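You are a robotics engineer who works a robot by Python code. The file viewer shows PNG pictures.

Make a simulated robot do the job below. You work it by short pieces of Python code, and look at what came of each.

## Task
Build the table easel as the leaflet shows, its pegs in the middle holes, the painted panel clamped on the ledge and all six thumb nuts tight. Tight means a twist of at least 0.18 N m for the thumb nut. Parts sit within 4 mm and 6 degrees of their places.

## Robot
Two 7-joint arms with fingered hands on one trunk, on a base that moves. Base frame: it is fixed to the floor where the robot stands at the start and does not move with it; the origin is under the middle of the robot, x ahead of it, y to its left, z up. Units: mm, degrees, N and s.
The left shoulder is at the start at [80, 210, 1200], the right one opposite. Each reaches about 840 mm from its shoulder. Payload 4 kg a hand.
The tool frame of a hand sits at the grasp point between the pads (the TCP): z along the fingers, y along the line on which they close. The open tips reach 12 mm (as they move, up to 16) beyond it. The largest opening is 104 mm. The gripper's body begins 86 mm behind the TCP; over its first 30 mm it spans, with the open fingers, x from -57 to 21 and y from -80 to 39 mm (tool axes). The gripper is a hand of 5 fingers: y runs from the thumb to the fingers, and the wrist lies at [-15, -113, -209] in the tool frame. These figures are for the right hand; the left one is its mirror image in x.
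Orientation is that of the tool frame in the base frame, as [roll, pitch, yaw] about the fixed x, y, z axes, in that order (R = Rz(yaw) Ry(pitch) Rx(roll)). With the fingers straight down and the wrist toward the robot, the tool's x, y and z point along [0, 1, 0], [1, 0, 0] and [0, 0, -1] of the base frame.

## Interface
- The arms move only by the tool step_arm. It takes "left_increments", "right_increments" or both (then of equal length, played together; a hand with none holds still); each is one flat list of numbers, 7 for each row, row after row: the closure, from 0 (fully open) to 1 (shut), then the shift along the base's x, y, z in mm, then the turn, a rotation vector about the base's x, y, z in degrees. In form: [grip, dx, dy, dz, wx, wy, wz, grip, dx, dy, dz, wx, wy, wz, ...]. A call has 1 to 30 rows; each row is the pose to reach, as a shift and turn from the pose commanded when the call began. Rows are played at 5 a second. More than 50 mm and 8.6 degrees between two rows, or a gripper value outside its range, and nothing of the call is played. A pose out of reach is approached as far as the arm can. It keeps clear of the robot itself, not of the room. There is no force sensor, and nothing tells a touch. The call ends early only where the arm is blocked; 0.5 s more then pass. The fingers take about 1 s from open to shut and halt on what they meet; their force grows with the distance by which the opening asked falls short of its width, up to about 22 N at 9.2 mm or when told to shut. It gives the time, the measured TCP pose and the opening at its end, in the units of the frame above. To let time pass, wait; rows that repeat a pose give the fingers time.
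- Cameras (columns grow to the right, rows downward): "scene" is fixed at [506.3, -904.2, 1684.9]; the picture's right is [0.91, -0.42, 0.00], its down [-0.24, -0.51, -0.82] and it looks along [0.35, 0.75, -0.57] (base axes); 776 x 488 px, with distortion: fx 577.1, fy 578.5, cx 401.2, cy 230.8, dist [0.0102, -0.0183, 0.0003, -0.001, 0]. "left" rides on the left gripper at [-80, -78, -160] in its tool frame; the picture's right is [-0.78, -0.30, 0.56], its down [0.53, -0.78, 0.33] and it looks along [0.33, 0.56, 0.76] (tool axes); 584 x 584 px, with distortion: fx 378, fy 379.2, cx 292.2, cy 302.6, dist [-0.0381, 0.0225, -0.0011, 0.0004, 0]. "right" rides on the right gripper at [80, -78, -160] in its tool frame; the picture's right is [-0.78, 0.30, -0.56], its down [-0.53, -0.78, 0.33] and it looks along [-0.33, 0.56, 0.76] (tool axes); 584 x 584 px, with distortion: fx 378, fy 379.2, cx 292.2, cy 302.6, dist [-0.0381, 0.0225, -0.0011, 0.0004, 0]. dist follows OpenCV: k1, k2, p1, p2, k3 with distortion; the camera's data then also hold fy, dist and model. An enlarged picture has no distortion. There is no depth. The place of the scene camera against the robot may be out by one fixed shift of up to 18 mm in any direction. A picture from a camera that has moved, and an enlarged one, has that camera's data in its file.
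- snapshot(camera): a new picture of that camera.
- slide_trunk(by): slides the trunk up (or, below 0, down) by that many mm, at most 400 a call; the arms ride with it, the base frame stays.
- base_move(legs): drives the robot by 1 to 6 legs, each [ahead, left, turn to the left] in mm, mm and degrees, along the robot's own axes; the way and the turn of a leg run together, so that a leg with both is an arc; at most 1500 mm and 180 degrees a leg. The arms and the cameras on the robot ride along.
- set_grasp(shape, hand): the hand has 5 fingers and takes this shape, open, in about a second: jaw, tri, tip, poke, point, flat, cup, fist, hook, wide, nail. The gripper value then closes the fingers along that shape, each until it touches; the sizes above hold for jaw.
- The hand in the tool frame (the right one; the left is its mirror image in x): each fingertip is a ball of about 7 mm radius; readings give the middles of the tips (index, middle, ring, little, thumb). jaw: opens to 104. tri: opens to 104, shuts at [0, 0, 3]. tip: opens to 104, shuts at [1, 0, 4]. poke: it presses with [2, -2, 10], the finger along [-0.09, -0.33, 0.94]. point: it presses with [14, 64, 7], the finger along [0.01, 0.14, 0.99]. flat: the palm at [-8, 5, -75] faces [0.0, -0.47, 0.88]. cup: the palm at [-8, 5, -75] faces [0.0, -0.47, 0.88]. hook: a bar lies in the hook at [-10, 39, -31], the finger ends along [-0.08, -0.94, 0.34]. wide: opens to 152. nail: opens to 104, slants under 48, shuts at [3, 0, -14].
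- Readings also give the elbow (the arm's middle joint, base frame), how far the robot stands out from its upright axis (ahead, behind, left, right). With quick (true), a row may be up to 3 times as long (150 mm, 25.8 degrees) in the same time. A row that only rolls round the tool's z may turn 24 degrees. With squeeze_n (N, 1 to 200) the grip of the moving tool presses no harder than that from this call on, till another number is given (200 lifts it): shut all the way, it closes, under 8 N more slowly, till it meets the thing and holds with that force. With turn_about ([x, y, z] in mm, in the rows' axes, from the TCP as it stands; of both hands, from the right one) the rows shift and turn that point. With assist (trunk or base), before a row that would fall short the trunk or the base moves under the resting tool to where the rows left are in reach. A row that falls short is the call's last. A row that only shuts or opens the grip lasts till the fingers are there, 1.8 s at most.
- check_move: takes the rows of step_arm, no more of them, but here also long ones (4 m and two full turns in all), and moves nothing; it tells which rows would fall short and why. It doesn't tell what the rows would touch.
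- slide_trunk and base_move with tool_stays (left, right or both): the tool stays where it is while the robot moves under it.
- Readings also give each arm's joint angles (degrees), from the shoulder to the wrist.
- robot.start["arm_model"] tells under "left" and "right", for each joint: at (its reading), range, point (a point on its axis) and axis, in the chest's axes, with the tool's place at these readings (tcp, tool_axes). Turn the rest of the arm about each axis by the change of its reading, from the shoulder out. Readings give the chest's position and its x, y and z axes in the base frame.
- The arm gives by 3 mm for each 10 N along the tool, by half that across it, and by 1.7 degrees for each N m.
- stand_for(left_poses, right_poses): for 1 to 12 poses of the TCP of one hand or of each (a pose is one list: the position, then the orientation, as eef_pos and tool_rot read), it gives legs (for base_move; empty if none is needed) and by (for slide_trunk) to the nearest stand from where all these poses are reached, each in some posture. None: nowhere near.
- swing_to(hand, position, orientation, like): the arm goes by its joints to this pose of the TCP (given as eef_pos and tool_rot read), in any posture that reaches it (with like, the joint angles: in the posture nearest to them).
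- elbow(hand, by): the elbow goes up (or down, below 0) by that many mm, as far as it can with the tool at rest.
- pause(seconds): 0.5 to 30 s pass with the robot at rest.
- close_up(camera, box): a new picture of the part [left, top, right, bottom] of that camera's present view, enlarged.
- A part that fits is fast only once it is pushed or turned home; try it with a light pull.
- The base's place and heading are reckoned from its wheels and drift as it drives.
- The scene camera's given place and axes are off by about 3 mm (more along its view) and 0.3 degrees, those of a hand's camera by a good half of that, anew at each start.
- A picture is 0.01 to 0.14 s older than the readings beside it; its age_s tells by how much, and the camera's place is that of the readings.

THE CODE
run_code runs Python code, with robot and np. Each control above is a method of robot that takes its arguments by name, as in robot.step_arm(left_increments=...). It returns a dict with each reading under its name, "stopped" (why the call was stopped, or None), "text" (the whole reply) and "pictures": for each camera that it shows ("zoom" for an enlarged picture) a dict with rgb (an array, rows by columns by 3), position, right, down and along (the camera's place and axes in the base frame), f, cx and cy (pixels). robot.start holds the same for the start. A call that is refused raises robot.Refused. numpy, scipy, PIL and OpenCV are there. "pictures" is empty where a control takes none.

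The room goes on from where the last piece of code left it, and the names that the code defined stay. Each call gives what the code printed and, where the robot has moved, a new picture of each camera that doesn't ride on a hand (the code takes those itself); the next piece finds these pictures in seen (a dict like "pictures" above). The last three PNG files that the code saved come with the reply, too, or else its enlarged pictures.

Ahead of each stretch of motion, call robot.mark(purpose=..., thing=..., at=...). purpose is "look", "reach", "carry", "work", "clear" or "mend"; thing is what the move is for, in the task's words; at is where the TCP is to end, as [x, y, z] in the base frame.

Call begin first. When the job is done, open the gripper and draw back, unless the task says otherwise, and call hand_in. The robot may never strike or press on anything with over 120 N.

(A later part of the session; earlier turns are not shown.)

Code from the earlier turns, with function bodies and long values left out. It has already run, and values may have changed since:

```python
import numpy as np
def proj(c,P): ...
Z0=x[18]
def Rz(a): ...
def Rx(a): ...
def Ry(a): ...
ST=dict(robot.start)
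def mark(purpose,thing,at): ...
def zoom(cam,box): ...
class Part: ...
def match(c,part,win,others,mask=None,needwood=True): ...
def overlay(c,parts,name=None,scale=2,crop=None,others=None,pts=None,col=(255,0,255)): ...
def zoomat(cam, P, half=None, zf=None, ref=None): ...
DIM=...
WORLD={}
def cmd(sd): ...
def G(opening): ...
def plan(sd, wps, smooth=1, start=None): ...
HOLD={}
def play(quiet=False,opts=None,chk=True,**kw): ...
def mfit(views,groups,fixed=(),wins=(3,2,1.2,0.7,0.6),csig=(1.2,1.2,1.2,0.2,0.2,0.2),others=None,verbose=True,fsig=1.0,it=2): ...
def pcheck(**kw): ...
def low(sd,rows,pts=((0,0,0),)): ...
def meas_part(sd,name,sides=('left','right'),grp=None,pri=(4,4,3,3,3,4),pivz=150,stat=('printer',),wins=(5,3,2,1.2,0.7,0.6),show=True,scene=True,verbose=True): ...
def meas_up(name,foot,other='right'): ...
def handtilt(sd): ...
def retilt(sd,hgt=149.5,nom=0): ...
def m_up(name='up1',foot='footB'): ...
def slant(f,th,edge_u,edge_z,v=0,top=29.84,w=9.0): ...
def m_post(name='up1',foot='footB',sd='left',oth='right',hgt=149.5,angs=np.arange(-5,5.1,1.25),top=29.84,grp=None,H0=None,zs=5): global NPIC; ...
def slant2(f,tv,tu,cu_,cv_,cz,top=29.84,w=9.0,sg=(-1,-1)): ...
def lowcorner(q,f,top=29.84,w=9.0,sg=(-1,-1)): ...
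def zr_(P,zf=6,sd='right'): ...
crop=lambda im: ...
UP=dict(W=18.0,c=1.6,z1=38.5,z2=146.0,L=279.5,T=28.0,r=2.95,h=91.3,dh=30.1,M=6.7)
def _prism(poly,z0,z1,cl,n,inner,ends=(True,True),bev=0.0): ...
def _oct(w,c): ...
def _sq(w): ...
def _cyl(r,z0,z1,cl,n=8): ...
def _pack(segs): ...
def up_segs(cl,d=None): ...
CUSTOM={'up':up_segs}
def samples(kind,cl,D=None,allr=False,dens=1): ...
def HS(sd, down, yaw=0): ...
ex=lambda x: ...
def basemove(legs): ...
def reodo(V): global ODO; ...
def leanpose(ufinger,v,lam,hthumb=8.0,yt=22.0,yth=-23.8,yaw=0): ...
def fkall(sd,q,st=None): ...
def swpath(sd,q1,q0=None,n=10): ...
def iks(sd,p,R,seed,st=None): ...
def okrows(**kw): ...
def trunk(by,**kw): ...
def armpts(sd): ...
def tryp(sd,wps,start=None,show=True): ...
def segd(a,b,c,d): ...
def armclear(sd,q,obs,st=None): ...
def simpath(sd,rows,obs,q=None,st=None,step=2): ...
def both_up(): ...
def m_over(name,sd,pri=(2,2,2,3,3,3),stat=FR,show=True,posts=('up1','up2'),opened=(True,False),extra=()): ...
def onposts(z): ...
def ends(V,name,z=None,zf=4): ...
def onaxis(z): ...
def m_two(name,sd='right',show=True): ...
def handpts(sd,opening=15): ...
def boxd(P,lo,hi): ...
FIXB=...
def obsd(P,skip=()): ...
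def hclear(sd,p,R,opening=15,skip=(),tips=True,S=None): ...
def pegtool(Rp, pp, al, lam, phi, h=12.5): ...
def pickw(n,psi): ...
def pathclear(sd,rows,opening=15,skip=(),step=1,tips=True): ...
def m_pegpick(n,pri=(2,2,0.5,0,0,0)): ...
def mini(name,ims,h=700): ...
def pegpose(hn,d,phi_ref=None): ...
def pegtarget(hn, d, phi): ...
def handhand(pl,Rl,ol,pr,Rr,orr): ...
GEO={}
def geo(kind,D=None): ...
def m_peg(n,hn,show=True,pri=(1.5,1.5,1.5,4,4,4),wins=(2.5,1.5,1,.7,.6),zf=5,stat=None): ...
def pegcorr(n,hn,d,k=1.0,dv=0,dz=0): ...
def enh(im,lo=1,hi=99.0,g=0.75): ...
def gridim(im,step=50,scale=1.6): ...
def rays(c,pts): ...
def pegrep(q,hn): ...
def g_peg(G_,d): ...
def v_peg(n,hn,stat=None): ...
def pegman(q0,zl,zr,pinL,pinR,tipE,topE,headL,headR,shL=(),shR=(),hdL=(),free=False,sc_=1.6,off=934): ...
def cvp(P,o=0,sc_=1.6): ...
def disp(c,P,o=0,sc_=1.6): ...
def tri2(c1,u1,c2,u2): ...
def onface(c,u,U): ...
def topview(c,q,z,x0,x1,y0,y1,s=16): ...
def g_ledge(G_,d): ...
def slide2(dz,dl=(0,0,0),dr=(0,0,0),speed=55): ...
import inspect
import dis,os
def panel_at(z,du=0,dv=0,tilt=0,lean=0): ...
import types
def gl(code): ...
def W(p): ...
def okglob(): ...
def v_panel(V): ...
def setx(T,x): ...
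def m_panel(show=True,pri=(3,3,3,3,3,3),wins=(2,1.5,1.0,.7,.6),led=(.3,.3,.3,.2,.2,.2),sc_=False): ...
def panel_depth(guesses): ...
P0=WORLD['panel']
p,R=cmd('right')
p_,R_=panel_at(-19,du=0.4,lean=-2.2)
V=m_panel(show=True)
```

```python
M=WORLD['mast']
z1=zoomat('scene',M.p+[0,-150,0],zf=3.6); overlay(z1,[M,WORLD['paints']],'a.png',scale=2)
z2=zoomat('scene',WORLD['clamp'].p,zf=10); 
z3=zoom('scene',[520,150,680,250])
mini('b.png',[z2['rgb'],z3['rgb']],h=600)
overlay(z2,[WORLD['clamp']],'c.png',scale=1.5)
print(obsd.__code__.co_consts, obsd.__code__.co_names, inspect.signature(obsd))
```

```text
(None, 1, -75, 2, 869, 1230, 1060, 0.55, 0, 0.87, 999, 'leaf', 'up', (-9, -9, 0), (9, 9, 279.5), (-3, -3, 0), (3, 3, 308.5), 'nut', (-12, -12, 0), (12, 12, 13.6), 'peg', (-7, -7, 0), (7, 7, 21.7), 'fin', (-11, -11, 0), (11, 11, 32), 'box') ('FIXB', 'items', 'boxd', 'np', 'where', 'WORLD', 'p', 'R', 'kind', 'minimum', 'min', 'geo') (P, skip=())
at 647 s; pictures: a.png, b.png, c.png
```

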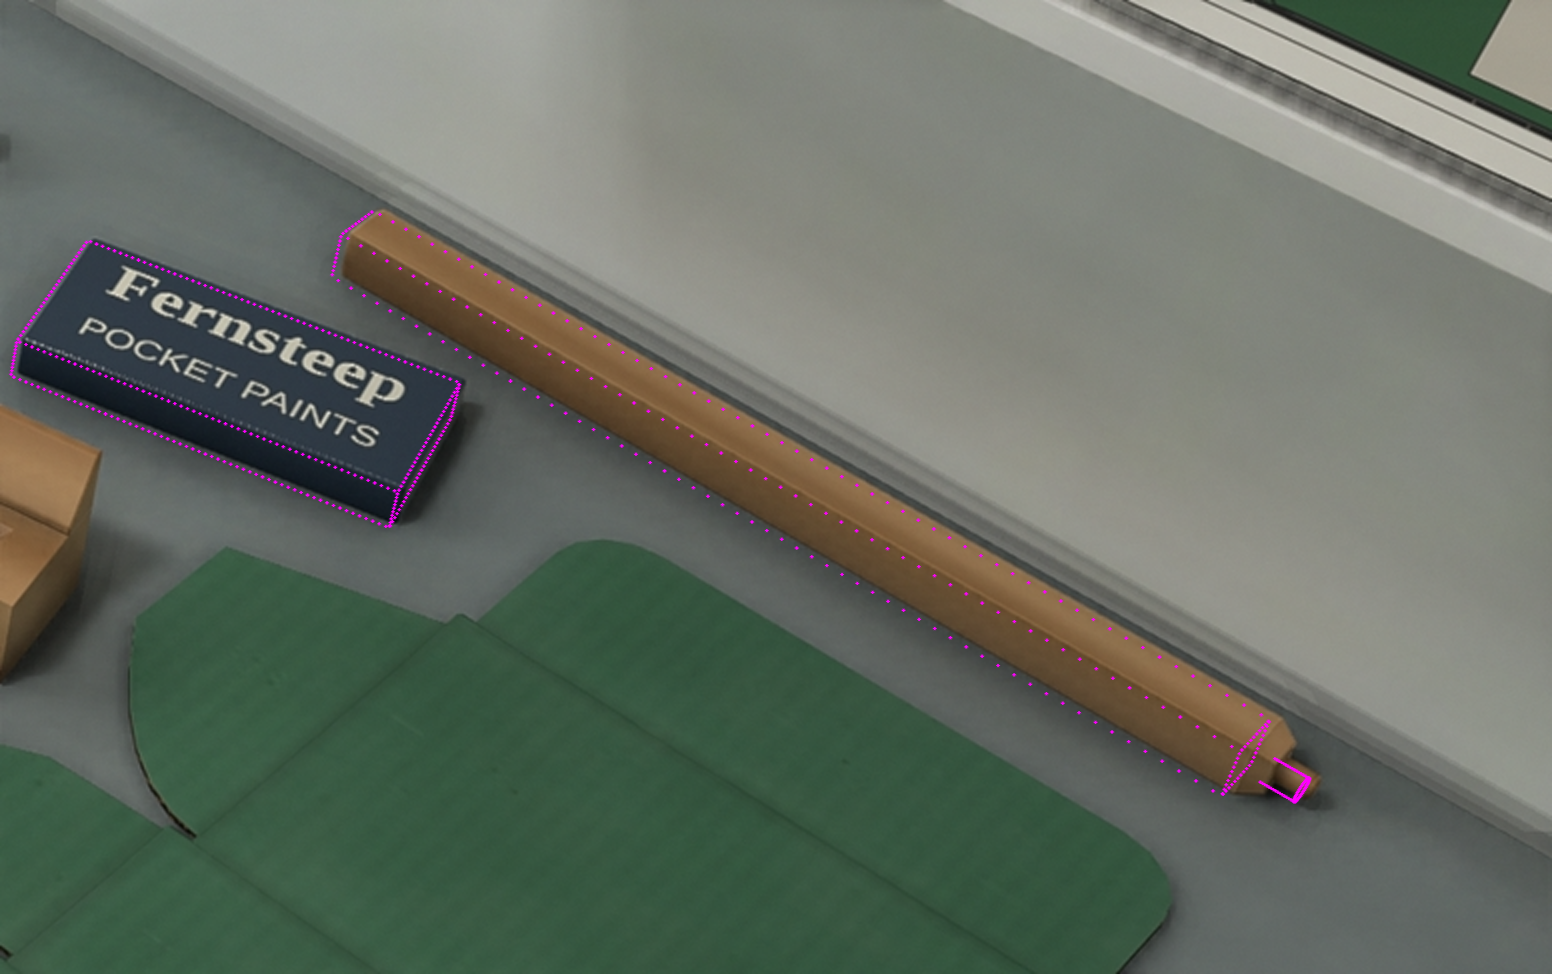

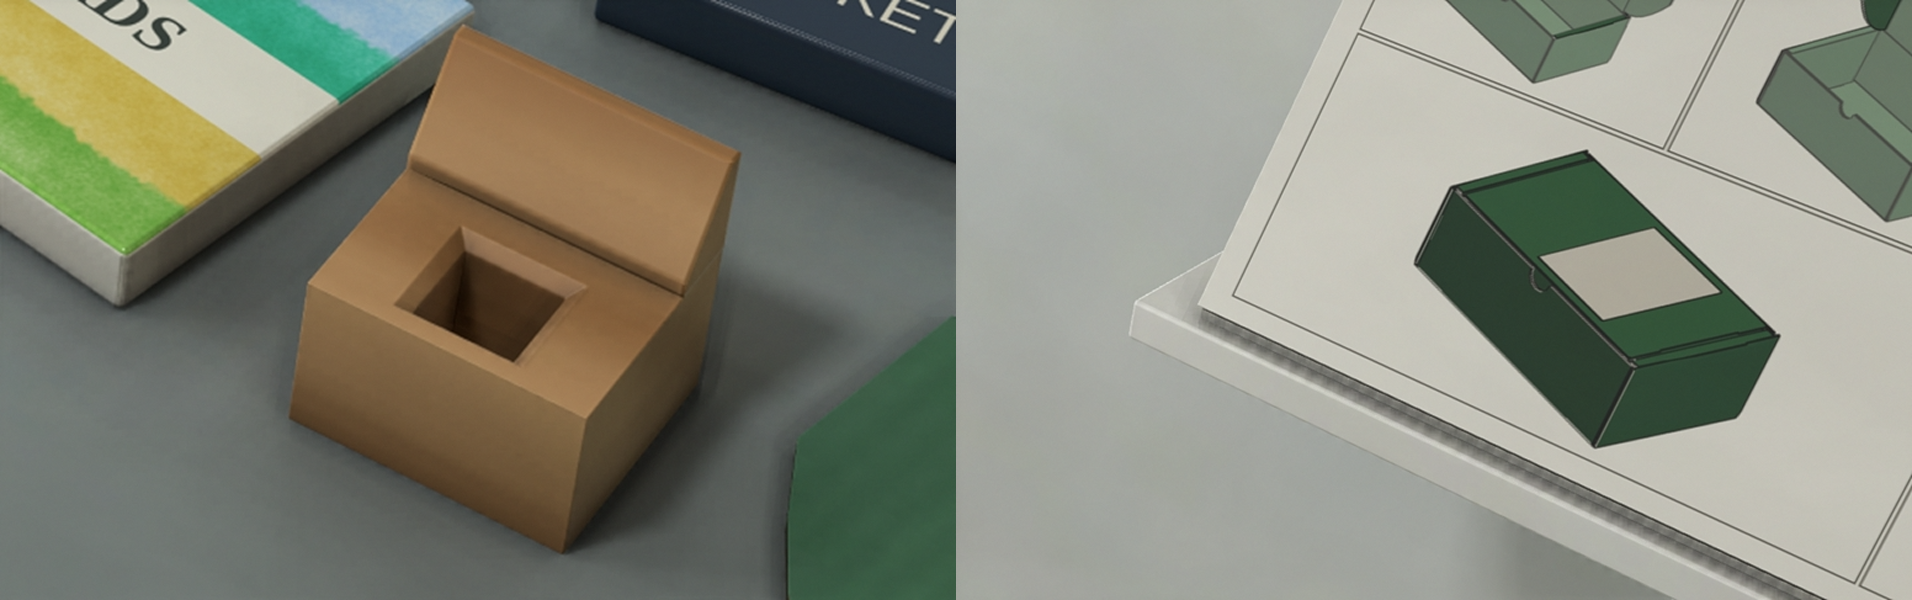

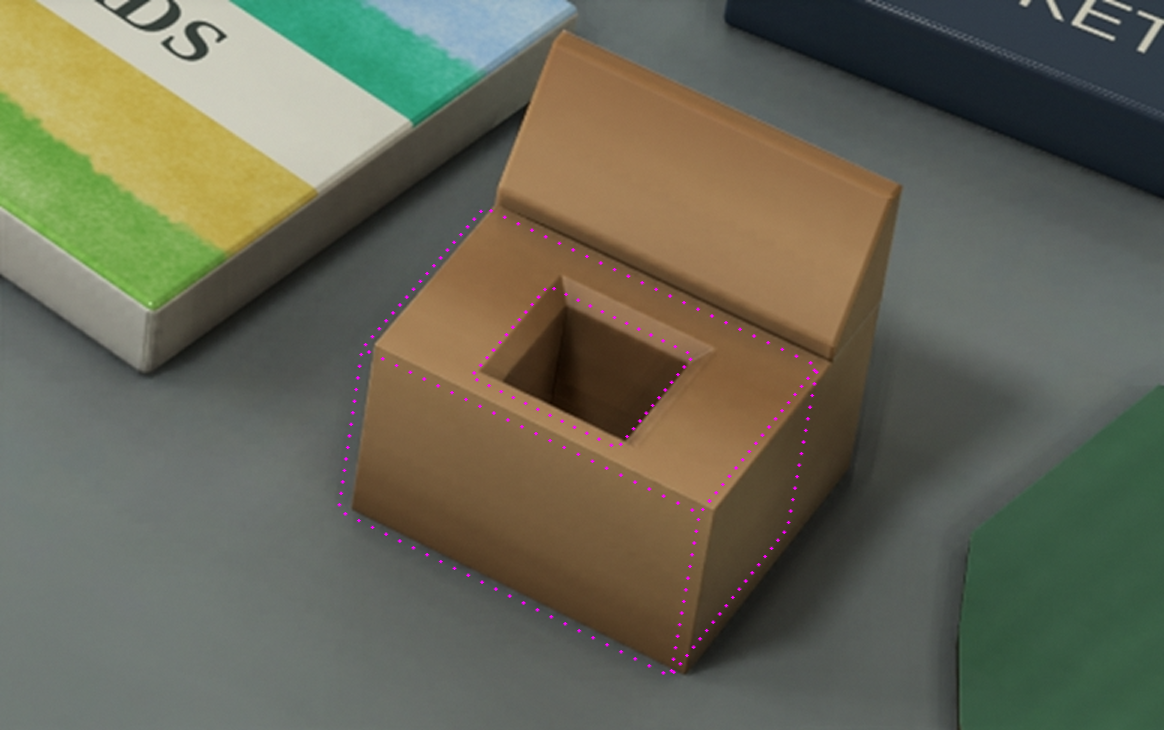

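```python
print(FIXB)
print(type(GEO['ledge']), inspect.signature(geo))
g_=geo('ledge'); print(type(g_), len(g_))
for x_ in (g_.items() if isinstance(g_,dict) else enumerate(g_)):
    print(x_[0],type(x_[1]), len(x_[1]) if hasattr(x_[1],'__len__') else '', str(x_[1][:2] if isinstance(x_[1],(list,tuple)) else x_[1])[:700])
f_=GEO['ledge']
if callable(f_): dis.dis(f_)
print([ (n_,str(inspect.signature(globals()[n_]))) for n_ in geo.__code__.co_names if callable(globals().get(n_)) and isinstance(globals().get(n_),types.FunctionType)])
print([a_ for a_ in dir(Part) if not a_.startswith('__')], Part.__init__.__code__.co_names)
```

```text
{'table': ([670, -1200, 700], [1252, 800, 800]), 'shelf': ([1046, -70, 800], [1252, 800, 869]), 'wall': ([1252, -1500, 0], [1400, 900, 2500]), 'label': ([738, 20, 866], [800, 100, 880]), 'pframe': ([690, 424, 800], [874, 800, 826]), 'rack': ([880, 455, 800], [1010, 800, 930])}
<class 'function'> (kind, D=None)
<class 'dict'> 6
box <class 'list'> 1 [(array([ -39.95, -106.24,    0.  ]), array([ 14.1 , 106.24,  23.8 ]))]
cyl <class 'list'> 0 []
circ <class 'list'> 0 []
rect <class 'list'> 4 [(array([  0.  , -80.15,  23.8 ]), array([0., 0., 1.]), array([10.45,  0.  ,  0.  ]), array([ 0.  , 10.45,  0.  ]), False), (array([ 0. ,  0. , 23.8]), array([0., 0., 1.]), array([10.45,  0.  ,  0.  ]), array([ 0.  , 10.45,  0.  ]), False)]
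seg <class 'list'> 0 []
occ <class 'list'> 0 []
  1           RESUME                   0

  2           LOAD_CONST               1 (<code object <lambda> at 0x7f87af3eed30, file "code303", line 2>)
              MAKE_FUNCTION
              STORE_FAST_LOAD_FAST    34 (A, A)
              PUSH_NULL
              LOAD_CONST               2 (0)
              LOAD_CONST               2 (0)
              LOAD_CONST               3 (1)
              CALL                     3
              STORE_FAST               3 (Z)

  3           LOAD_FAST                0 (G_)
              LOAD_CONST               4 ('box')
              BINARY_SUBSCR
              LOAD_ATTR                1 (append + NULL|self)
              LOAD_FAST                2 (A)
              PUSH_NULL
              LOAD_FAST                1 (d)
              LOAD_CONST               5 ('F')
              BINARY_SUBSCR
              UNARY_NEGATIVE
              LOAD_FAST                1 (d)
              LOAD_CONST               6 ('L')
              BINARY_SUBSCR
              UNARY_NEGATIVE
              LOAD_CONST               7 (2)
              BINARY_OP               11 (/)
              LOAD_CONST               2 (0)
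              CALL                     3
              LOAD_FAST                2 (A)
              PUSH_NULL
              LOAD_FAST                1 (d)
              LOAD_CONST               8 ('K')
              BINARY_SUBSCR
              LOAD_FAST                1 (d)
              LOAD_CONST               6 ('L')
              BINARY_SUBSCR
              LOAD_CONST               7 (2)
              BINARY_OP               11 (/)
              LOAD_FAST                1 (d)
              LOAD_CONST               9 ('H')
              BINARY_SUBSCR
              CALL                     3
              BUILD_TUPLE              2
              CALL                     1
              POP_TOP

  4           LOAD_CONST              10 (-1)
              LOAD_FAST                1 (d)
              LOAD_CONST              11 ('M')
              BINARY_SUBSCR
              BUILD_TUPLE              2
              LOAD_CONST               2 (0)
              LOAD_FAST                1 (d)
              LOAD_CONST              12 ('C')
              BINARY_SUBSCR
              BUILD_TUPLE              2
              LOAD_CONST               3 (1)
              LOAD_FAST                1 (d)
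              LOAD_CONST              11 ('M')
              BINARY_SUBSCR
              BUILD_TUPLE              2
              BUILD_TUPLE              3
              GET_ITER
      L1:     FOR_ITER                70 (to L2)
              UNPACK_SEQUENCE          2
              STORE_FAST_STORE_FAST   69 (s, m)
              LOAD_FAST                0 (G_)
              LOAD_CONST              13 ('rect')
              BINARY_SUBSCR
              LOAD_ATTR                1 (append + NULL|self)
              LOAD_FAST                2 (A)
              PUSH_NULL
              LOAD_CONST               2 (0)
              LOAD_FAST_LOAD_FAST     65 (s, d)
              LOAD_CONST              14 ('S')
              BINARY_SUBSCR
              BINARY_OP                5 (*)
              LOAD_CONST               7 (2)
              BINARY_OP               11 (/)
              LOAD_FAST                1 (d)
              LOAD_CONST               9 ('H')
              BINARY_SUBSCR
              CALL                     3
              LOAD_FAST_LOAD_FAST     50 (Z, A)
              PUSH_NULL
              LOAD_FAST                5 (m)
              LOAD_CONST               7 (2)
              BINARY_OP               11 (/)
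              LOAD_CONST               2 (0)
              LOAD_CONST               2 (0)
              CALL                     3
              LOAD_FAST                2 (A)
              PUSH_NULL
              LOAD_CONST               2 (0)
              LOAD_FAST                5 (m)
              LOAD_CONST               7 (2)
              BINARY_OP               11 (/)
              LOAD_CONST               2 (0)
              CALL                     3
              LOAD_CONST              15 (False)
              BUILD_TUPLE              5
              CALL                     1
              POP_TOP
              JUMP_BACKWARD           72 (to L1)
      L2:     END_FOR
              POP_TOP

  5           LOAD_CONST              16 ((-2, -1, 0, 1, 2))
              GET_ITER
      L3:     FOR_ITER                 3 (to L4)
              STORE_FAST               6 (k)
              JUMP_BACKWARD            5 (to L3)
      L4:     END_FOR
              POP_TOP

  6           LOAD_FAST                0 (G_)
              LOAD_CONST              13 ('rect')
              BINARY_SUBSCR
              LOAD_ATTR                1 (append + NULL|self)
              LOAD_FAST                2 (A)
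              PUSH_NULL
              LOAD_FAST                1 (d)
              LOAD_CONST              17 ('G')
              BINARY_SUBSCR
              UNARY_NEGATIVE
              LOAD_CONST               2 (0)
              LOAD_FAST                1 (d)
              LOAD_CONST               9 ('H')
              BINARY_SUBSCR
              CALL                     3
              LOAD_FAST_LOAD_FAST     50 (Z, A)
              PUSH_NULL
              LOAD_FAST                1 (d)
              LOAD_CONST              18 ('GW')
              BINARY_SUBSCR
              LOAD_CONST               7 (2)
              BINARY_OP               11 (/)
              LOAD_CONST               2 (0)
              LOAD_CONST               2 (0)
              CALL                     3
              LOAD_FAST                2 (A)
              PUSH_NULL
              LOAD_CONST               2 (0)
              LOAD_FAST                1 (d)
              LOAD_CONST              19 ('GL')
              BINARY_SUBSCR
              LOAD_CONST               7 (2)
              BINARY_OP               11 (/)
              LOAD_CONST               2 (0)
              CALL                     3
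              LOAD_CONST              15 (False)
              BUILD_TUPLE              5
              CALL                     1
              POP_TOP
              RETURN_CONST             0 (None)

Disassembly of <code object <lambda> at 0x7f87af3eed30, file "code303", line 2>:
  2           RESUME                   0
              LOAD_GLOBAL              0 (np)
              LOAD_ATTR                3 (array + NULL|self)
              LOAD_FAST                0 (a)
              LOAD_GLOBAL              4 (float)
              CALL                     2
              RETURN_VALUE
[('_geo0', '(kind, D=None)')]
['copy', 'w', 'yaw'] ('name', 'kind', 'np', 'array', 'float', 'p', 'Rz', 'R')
at 647 s; pictures: none, as the robot has not moved
```

```python
for k_ in ('mast','up','peg','fin','clamp','nut','top'):
    g_=geo(k_); print(k_,{a:(len(b),[np.round(np.array(x,float),2).tolist() if not isinstance(x,(list,tuple)) or len(x)==0 or np.isscalar(x[0]) else [np.round(y,2).tolist() for y in x] for x in b[0]]) for a,b in g_.items() if len(b)})
fs=[n_ for n_,f_ in globals().items() if isinstance(f_,types.FunctionType) and 'seg' in [c_ for c_ in f_.__code__.co_consts if isinstance(c_,str)]]
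print(fs)
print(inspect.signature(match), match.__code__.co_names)
f_=globals()[[n_ for n_ in fs if n_ not in('_geo0','geo') and 'circ' in globals()[n_].__code__.co_consts][0]]
ins=list(dis.get_instructions(f_)); i0=[i for i,x in enumerate(ins) if x.argval=='seg'][0]
print(f_.__name__, [(x.opname[:10],x.argrepr) for x in ins[i0:i0+90]])
```

```text
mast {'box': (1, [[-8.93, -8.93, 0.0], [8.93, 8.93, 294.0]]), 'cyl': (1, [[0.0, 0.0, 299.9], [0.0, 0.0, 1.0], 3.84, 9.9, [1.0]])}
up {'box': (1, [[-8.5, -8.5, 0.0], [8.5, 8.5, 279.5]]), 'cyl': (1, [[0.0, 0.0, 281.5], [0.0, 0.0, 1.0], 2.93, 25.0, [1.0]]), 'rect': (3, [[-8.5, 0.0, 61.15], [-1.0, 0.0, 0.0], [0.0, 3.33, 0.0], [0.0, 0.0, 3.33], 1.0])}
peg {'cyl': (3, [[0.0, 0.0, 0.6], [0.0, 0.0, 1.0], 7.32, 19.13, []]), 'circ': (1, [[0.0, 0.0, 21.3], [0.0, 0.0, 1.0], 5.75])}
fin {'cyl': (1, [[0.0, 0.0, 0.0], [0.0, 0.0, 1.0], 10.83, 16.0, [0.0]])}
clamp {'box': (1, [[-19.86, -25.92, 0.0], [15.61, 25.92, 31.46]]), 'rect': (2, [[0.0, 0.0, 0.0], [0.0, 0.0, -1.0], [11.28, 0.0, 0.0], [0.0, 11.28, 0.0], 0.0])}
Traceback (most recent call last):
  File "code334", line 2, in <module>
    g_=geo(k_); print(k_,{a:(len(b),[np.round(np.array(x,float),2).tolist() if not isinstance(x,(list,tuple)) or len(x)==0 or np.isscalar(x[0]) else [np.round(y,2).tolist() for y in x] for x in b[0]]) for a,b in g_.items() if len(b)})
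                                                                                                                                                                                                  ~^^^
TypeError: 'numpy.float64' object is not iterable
at 647 s; pictures: none, as the robot has not moved
```

```python
print(geo('nut'))
fs=[n_ for n_,f_ in globals().items() if isinstance(f_,types.FunctionType) and 'seg' in [c_ for c_ in f_.__code__.co_consts if isinstance(c_,str)]]
print(fs)
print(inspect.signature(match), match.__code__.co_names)
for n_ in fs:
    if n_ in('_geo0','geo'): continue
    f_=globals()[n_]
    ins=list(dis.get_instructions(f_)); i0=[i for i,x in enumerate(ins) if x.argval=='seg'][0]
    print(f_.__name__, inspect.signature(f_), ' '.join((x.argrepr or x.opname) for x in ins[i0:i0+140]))
```

```text
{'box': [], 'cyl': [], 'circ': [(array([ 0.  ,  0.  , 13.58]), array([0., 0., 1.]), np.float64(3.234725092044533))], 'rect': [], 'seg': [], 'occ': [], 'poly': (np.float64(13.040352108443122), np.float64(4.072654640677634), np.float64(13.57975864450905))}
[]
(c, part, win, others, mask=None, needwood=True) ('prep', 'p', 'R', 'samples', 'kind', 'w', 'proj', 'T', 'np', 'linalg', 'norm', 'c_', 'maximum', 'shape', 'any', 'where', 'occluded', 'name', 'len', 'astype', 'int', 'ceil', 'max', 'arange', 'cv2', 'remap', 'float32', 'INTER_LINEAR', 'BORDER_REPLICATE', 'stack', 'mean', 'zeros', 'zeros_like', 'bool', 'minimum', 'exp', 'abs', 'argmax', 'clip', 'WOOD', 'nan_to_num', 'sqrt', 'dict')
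at 647 s; pictures: none, as the robot has not moved
```

```python
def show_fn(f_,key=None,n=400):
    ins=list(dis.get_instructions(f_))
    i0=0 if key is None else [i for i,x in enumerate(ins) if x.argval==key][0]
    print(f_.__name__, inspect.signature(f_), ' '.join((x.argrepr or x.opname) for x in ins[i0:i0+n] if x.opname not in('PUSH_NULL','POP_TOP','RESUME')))
show_fn(samples)
for n_ in samples.__code__.co_names:
    f_=globals().get(n_)
    if isinstance(f_,types.FunctionType) and n_ not in('geo','samples'): show_fn(f_,n=1200)
show_fn(up_segs,n=300)
```

```text
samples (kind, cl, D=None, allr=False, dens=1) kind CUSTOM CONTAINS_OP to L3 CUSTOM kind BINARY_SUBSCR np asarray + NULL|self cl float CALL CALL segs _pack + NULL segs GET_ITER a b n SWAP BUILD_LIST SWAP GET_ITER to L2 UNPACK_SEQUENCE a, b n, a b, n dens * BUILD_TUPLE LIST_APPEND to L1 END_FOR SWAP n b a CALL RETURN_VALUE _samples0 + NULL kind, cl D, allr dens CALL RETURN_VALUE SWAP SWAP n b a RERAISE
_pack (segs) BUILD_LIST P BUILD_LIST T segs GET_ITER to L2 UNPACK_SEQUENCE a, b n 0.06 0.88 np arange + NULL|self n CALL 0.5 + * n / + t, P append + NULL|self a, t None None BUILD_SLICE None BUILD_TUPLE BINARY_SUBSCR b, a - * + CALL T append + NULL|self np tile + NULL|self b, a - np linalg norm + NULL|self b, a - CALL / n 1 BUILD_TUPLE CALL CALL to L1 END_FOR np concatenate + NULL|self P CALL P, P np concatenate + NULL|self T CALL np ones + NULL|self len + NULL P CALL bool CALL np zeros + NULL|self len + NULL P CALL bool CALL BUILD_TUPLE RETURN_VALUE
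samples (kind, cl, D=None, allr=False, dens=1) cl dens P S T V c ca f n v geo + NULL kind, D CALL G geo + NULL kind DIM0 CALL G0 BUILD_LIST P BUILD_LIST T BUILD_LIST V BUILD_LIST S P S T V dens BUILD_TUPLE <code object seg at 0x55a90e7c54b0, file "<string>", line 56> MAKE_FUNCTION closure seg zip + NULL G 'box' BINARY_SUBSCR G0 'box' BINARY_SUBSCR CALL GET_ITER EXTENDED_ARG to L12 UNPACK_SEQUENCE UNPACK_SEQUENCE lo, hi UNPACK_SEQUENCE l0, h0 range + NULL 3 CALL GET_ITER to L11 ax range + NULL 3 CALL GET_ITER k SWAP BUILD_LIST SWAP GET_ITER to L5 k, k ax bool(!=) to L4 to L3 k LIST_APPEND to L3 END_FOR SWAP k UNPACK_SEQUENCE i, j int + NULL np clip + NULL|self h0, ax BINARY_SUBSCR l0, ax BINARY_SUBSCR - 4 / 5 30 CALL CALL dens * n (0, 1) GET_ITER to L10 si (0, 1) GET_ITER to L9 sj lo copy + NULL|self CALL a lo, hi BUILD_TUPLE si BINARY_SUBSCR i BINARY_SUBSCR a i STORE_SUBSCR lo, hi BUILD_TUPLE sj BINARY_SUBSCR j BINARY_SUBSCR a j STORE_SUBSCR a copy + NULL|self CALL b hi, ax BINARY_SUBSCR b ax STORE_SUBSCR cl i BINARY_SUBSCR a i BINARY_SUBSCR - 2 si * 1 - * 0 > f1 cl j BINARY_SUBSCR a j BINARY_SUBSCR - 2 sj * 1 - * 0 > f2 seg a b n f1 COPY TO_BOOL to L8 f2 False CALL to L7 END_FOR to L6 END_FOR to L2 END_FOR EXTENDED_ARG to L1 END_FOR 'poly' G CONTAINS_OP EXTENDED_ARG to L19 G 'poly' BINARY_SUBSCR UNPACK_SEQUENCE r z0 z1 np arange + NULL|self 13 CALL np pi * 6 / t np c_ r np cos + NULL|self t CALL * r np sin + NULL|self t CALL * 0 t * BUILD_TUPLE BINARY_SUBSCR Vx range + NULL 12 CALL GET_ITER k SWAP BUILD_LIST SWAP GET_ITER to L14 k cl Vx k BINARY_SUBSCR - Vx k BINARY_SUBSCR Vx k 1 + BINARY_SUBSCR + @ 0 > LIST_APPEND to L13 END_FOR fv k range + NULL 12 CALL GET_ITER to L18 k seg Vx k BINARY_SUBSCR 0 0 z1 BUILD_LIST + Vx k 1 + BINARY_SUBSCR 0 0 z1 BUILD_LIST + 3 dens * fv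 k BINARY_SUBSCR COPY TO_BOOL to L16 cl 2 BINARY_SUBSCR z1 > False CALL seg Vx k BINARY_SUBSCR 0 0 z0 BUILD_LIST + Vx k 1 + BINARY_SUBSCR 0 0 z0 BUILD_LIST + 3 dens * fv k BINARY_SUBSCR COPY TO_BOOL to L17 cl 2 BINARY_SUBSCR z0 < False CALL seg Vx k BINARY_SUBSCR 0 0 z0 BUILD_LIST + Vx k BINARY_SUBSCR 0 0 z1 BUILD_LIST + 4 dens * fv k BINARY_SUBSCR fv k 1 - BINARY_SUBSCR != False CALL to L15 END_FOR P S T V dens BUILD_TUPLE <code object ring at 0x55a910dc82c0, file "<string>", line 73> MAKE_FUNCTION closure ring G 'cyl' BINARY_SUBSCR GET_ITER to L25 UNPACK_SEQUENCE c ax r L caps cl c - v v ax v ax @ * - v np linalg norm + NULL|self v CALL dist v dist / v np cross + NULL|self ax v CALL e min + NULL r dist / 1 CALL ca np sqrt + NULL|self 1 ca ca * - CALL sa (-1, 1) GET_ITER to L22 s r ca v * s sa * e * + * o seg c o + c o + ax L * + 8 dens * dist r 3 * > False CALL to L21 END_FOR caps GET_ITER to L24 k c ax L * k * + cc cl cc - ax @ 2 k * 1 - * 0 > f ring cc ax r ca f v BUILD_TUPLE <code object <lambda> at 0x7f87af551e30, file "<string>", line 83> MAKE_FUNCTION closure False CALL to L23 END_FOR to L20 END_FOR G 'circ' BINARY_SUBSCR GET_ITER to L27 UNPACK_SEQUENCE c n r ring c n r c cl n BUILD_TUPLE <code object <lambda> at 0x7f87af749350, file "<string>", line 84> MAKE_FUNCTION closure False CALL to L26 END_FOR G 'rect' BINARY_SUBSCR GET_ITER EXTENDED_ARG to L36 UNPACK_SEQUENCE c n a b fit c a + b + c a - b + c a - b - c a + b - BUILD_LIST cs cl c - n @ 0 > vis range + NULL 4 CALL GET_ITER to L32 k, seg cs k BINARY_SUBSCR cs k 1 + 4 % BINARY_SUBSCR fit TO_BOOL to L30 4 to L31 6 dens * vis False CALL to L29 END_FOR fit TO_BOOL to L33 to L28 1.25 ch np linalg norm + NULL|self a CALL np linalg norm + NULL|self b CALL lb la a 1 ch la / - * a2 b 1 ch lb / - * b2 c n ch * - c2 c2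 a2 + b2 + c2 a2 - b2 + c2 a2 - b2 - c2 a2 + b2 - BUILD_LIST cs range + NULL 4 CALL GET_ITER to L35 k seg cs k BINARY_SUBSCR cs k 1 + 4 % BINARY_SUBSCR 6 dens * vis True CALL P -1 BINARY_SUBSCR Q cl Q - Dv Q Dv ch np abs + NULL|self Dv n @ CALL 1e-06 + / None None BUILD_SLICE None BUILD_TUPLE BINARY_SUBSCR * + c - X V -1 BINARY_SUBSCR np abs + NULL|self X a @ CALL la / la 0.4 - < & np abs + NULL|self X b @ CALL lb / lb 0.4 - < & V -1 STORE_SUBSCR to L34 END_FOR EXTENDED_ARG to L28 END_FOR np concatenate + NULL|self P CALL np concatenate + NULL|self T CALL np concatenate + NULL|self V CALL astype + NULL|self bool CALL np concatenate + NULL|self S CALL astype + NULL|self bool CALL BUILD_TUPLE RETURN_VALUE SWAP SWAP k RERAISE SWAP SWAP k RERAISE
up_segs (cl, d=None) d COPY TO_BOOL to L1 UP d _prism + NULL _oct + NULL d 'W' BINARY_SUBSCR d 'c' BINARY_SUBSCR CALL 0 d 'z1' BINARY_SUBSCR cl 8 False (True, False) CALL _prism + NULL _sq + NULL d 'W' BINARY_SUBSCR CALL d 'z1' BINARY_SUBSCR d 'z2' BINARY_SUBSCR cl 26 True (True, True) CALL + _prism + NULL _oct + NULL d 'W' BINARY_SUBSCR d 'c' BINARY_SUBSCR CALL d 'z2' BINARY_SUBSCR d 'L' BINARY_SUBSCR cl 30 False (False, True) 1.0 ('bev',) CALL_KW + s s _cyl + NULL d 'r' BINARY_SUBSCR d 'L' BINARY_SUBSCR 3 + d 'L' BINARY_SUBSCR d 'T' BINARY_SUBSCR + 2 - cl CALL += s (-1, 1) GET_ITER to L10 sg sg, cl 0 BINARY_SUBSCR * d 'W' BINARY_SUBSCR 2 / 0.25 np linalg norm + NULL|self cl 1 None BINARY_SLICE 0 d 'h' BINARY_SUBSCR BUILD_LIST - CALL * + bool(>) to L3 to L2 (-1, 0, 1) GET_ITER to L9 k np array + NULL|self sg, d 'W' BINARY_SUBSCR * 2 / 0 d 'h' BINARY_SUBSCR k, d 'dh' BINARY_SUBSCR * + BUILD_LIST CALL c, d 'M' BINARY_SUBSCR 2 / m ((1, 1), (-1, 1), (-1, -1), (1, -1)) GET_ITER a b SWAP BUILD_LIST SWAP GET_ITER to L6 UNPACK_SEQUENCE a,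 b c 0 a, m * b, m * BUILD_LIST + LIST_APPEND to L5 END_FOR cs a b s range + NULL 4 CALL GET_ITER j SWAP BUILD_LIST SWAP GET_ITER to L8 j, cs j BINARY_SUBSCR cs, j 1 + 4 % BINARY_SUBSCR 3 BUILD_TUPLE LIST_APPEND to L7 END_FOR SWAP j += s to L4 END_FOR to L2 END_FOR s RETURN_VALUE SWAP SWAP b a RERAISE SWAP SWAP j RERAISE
at 647 s; pictures: none, as the robot has not moved
```

```python
from scipy.spatial import ConvexHull
from scipy.optimize import least_squares
def hull(Vx):
    Vx=np.array(Vx,float); h_=ConvexHull(Vx); E={}
    for s_,eq in zip(h_.simplices,h_.equations):
        for i in range(3): E.setdefault(tuple(sorted((s_[i],s_[(i+1)%3]))),[]).append(eq)
    ed=[(Vx[a],Vx[b],e[0],e[1]) for (a,b),e in E.items() if e[0][:3]@e[1][:3]<0.9999]
    return dict(ed=ed,eq=np.unique(np.round(h_.equations,6),axis=0))
def hidden(Pt,cl,hs):
    for h_ in hs:
        eq=h_['eq']; d=cl-Pt; num=-(eq[:,:3]@Pt+eq[:,3]+0.05); den=eq[:,:3]@d
        t0,t1=0.0,1.0; ok=True
        for n_,d_ in zip(num,den):
            if abs(d_)<1e-9:
                if n_<0: ok=False;break
            elif d_>0: t1=min(t1,n_/d_)
            else: t0=max(t0,n_/d_)
        if ok and t1>t0: return True
    return False
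def cut(a,b,cl,hs,step=4.0,nmax=30):
    n=int(np.clip(np.linalg.norm(b-a)/step,2,nmax)); out=[]
    t=np.linspace(0.03,0.97,n+1)
    for k in range(n):
        a2=a+(b-a)*t[k]; b2=a+(b-a)*t[k+1]
        if not hidden((a2+b2)/2,cl,hs): out.append((a2,b2,1))
    return out
CL=dict(W=52.,K=15.,F=19.5,Ft=30.,H=31.,D=20.,t=2.,s=1.5,M=23.,m=18.6,c=2.2,M2=21.)
def clamp_parts(d):
    w=d['W']/2
    body=[(x,y,z) for x in(-d['Ft'],d['K']) for y in(-w,w) for z in(0,d['H'])]
    lip=[(x,y,z) for y in(-w,w) for x,z in((-d['F'],0),(-d['F'],-d['s']),(-d['Ft']+d['t'],-d['D']),(-d['Ft'],-d['D']),(-d['Ft'],0))]
    return body,lip
_CC={}
def clamp_segs(cl,d=None):
    d=d or CL; key=tuple(d.values())
    if key not in _CC:
        if len(_CC)>50: _CC.clear()
        _CC[key]=[hull(x) for x in clamp_parts(d)]
    hs=_CC[key]; w=d['W']/2; A=lambda *a:np.array(a,float)
    prof=[(d['K'],0),(d['K'],d['H']),(-d['Ft'],d['H']),(-d['Ft'],-d['D']),(-d['Ft']+d['t'],-d['D']),(-d['F'],-d['s']),(-d['F'],0)]
    E=[]
    for i,(x,z) in enumerate(prof):
        x2,z2=prof[(i+1)%len(prof)]
        if i!=5: E.append((A(x,-w,z),A(x,w,z)))
        if np.hypot(x2-x,z2-z)>4:
            for y in(-w,w): E.append((A(x,y,z),A(x2,y,z2)))
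    for z,M_,sg in((0,d['M'],-1),(d['H'],d['M2'],1)):
        if sg*(cl[2]-z)>0:
            cs_=[A(a*M_/2,b*M_/2,z) for a,b in((1,1),(-1,1),(-1,-1),(1,-1))]
            E+=[(cs_[j],cs_[(j+1)%4]) for j in range(4)]
    out=[]
    for a,b in E: out+=cut(a,b,cl,hs,step=3.0)
    return out
pts={'a':(375,347),'b':(712,510),'c':(353,510),'d':(686,673),'e':(851,474),'f':(831,360),'g':(497,206),'h':(902,186),'i':(565,31),'j':(562,277),'k':(714,350),'l':(480,370),'m':(891,195),'n':(556,42)}
def cpts(x):
    u_,v_,yw,W_,K,F,Ft,H_,D,t,M_=x; w=W_/2
    R_=Rz(yw)@Ry(180); p_=np.array([u_,v_,Z0+H_])
    loc={'a':(K,w,0),'b':(K,-w,0),'c':(K,w,H_),'d':(K,-w,H_),'e':(-Ft,-w,H_),'f':(-F,-w,0),'g':(-F,w,0),'h':(-Ft,-w,-D),'i':(-Ft,w,-D),'j':(-M_/2,M_/2,0),'k':(-M_/2,-M_/2,0),'l':(M_/2,M_/2,0),'m':(-Ft+t,-w,-D),'n':(-Ft+t,w,-D)}
    return np.array([p_+R_@np.array(loc[k_],float) for k_ in pts])
obs_=(np.array(list(pts.values()),float)+0.5)/1.5-0.5
r_=least_squares(lambda x:(proj(z2,cpts(x))-obs_).ravel(),[994,-536,11,52,15,19.5,30,31,20,2,23])
print(r_.x.round(2),np.abs(r_.fun).max())
x_=r_.x; CL.update(W=x_[3],K=x_[4],F=x_[5],Ft=x_[6],H=x_[7],D=x_[8],t=x_[9],M=x_[10])
CUSTOM['clamp']=clamp_segs
def clamp_geo(G_,d):
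    A=lambda *a:np.array(a,float); w=CL['W']/2
    G_['box'].append((A(-CL['Ft'],-w,0),A(CL['K'],w,CL['H']))); G_['box'].append((A(-CL['Ft'],-w,-CL['D']),A(-CL['Ft']+CL['t'],w,0)))
GEO['clamp']=clamp_geo
WORLD['clamp']=Part('clamp','clamp',[x_[0],x_[1],Z0+CL['H']],R=Rz(x_[2])@Ry(180))
overlay(z2,[WORLD['clamp']],'c.png',scale=1.5)
z4=zoomat('scene',M.p+[0,-290,0],zf=14); z5=zoomat('scene',M.p+[0,-10,0],zf=14)
mini('a.png',[z5['rgb'],z4['rgb']],h=600)
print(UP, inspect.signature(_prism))
```

```text
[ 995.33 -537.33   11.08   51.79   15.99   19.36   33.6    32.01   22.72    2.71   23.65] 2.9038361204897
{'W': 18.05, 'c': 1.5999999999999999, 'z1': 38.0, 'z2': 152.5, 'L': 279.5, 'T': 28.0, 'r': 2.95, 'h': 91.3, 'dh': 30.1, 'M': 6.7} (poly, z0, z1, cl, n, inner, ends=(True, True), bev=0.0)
at 647 s; pictures: c.png, a.png
```

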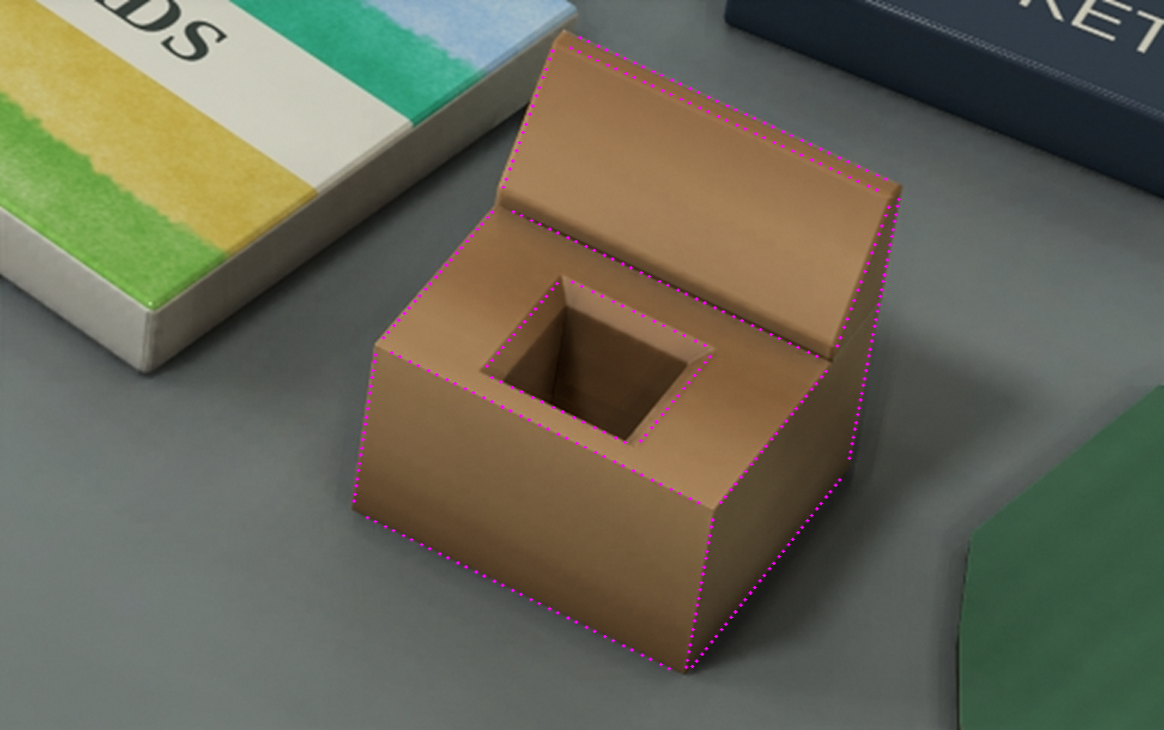

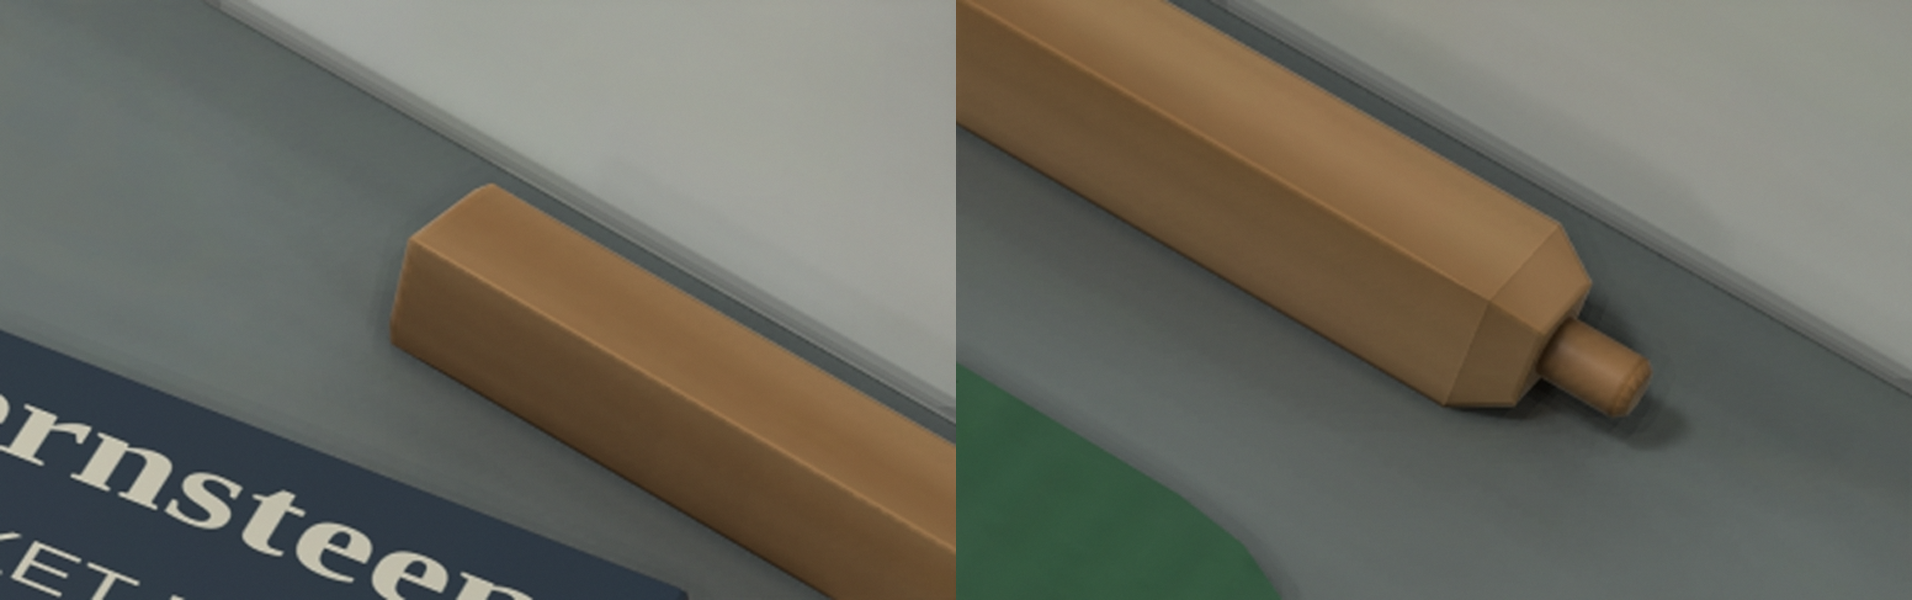

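```python
sc_=600/z5['rgb'].shape[0]
o5=(np.array([(412,238),(492,184),(391,343)])+.5)/sc_-.5
o4=(np.array([(534,301),(605,223),(490,405),(584,334),(635,283),(558,404),(678,388)])+.5)/sc_-.5
def mpts(x):
    u_,v_,yw,W_,L_,N_,w2,T_=x; w=W_/2; R_=Rz(yw)@Rx(90); p_=np.array([u_,v_,Z0+w]); n=w2/2
    loc=[(-w,w,0),(w,w,0),(-w,-w,0),(-w,w,L_),(w,w,L_),(-w,-w,L_),(-n,n,L_+N_),(n,n,L_+N_),(-n,-n,L_+N_),(0,0,L_+N_+T_)]
    return np.array([p_+R_@np.array(l,float) for l in loc])
r_=least_squares(lambda x:np.r_[(proj(z5,mpts(x)[:3])-o5).ravel(),(proj(z4,mpts(x)[3:])-o4).ravel()],[1218,-524,0,18,294,6,12,10])
print(r_.x.round(2),np.abs(r_.fun).max()); x_=r_.x
MS=dict(W=18.0,L=x_[4],N=x_[5],n=x_[6],T=x_[7],r=3.9)
def mast_segs(cl):
    d=MS; w=d['W']/2-0.1; n=d['n']/2
    s=_prism(_sq(2*w),0,d['L'],cl,45,True,(True,True))
    h_=hull([(a*w,b*w,d['L']) for a in(-1,1) for b in(-1,1)]+[(a*n,b*n,d['L']+d['N']) for a in(-1,1) for b in(-1,1)])
    for a,b,e1,e2 in h_['ed']:
        if max(a[2],b[2])>d['L']+1 and (e1[:3]@cl+e1[3]>0 or e2[:3]@cl+e2[3]>0) and not(a[2]==b[2] and cl[2]>a[2] and (a+b)[:2]@cl[:2]<0): s.append((a,b,4))
    s+=_cyl(d['r'],d['L']+d['N']+2.5,d['L']+d['N']+d['T']-1.5,cl)
    return s
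CUSTOM['mast']=mast_segs
DIM['mast'].update(W=17.6,L=MS['L'],N=MS['N'],T=MS['T'])
WORLD['mast']=Part('mast','mast',[x_[0],x_[1],Z0+9],R=Rz(x_[2])@Rx(90))
M=WORLD['mast']
T_=[z1,z4,z5]
V=mfit([T_],[(['mast'],(2,2,.1,.01,.01,1)),(['paints'],(3,3,.1,.01,.01,1))],wins=(3,2,1.2,.7))
overlay(z1,[WORLD['mast'],WORLD['paints']],'a.png',scale=2)
# wall shelf: back corner on the wall, and front corner
sc_=600/z3['rgb'].shape[0]
for nm,px in (('front top corner',(1136-956,301)),('front bottom corner',(1131-956,333)),('left edge at leaflet',(1220-956,254)),('front bottom far',(1676-956,598))):
    o_=(np.array([px],float)+.5)/sc_-.5; d=rays(z3,o_); d=np.array(d).reshape(-1,3)[-1]; o=z3['position']
    print(nm,[ (o+d*(uu-o[0])/d[0]).round(0).tolist() for uu in (1100,1130,1160,1190,1252)])
```

```text
[1220.24 -526.45    0.19   17.91  294.27    5.74   11.85    9.59] 2.826129657353647
  scene [0.0, 0.0, 0.0, 0.0, 0.0, 0.0] {'mast': (299, 0.21), 'paints': (170, 0.11)}
   mast [1219.97, -526.12, 808.98] [90.0, -0.0, 0.23] d [-0.26, 0.33, 0.03, 0.0, -0.0, 0.04] sd [0.16, 0.09, 0.1, 0.01, 0.01, 0.04]
   paints [1138.76, -537.24, 799.96] [0.0, -0.0, 15.28] d [2.43, -0.73, 0.01, 0.0, -0.0, 0.12] sd [0.13, 0.11, 0.1, 0.01, 0.01, 0.14]
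front top corner [[1100.0, -487.0, 1090.0], [1130.0, -468.0, 1070.0], [1160.0, -450.0, 1049.0], [1190.0, -431.0, 1029.0], [1252.0, -393.0, 986.0]]
front bottom corner [[1100.0, -487.0, 1078.0], [1130.0, -469.0, 1057.0], [1160.0, -450.0, 1036.0], [1190.0, -432.0, 1015.0], [1252.0, -394.0, 972.0]]
left edge at leaflet [[1100.0, -514.0, 1120.0], [1130.0, -497.0, 1101.0], [1160.0, -479.0, 1081.0], [1190.0, -462.0, 1062.0], [1252.0, -425.0, 1022.0]]
front bottom far [[1100.0, -685.0, 1077.0], [1130.0, -673.0, 1056.0], [1160.0, -662.0, 1036.0], [1190.0, -650.0, 1015.0], [1252.0, -626.0, 971.0]]
at 647 s; pictures: a.png
```

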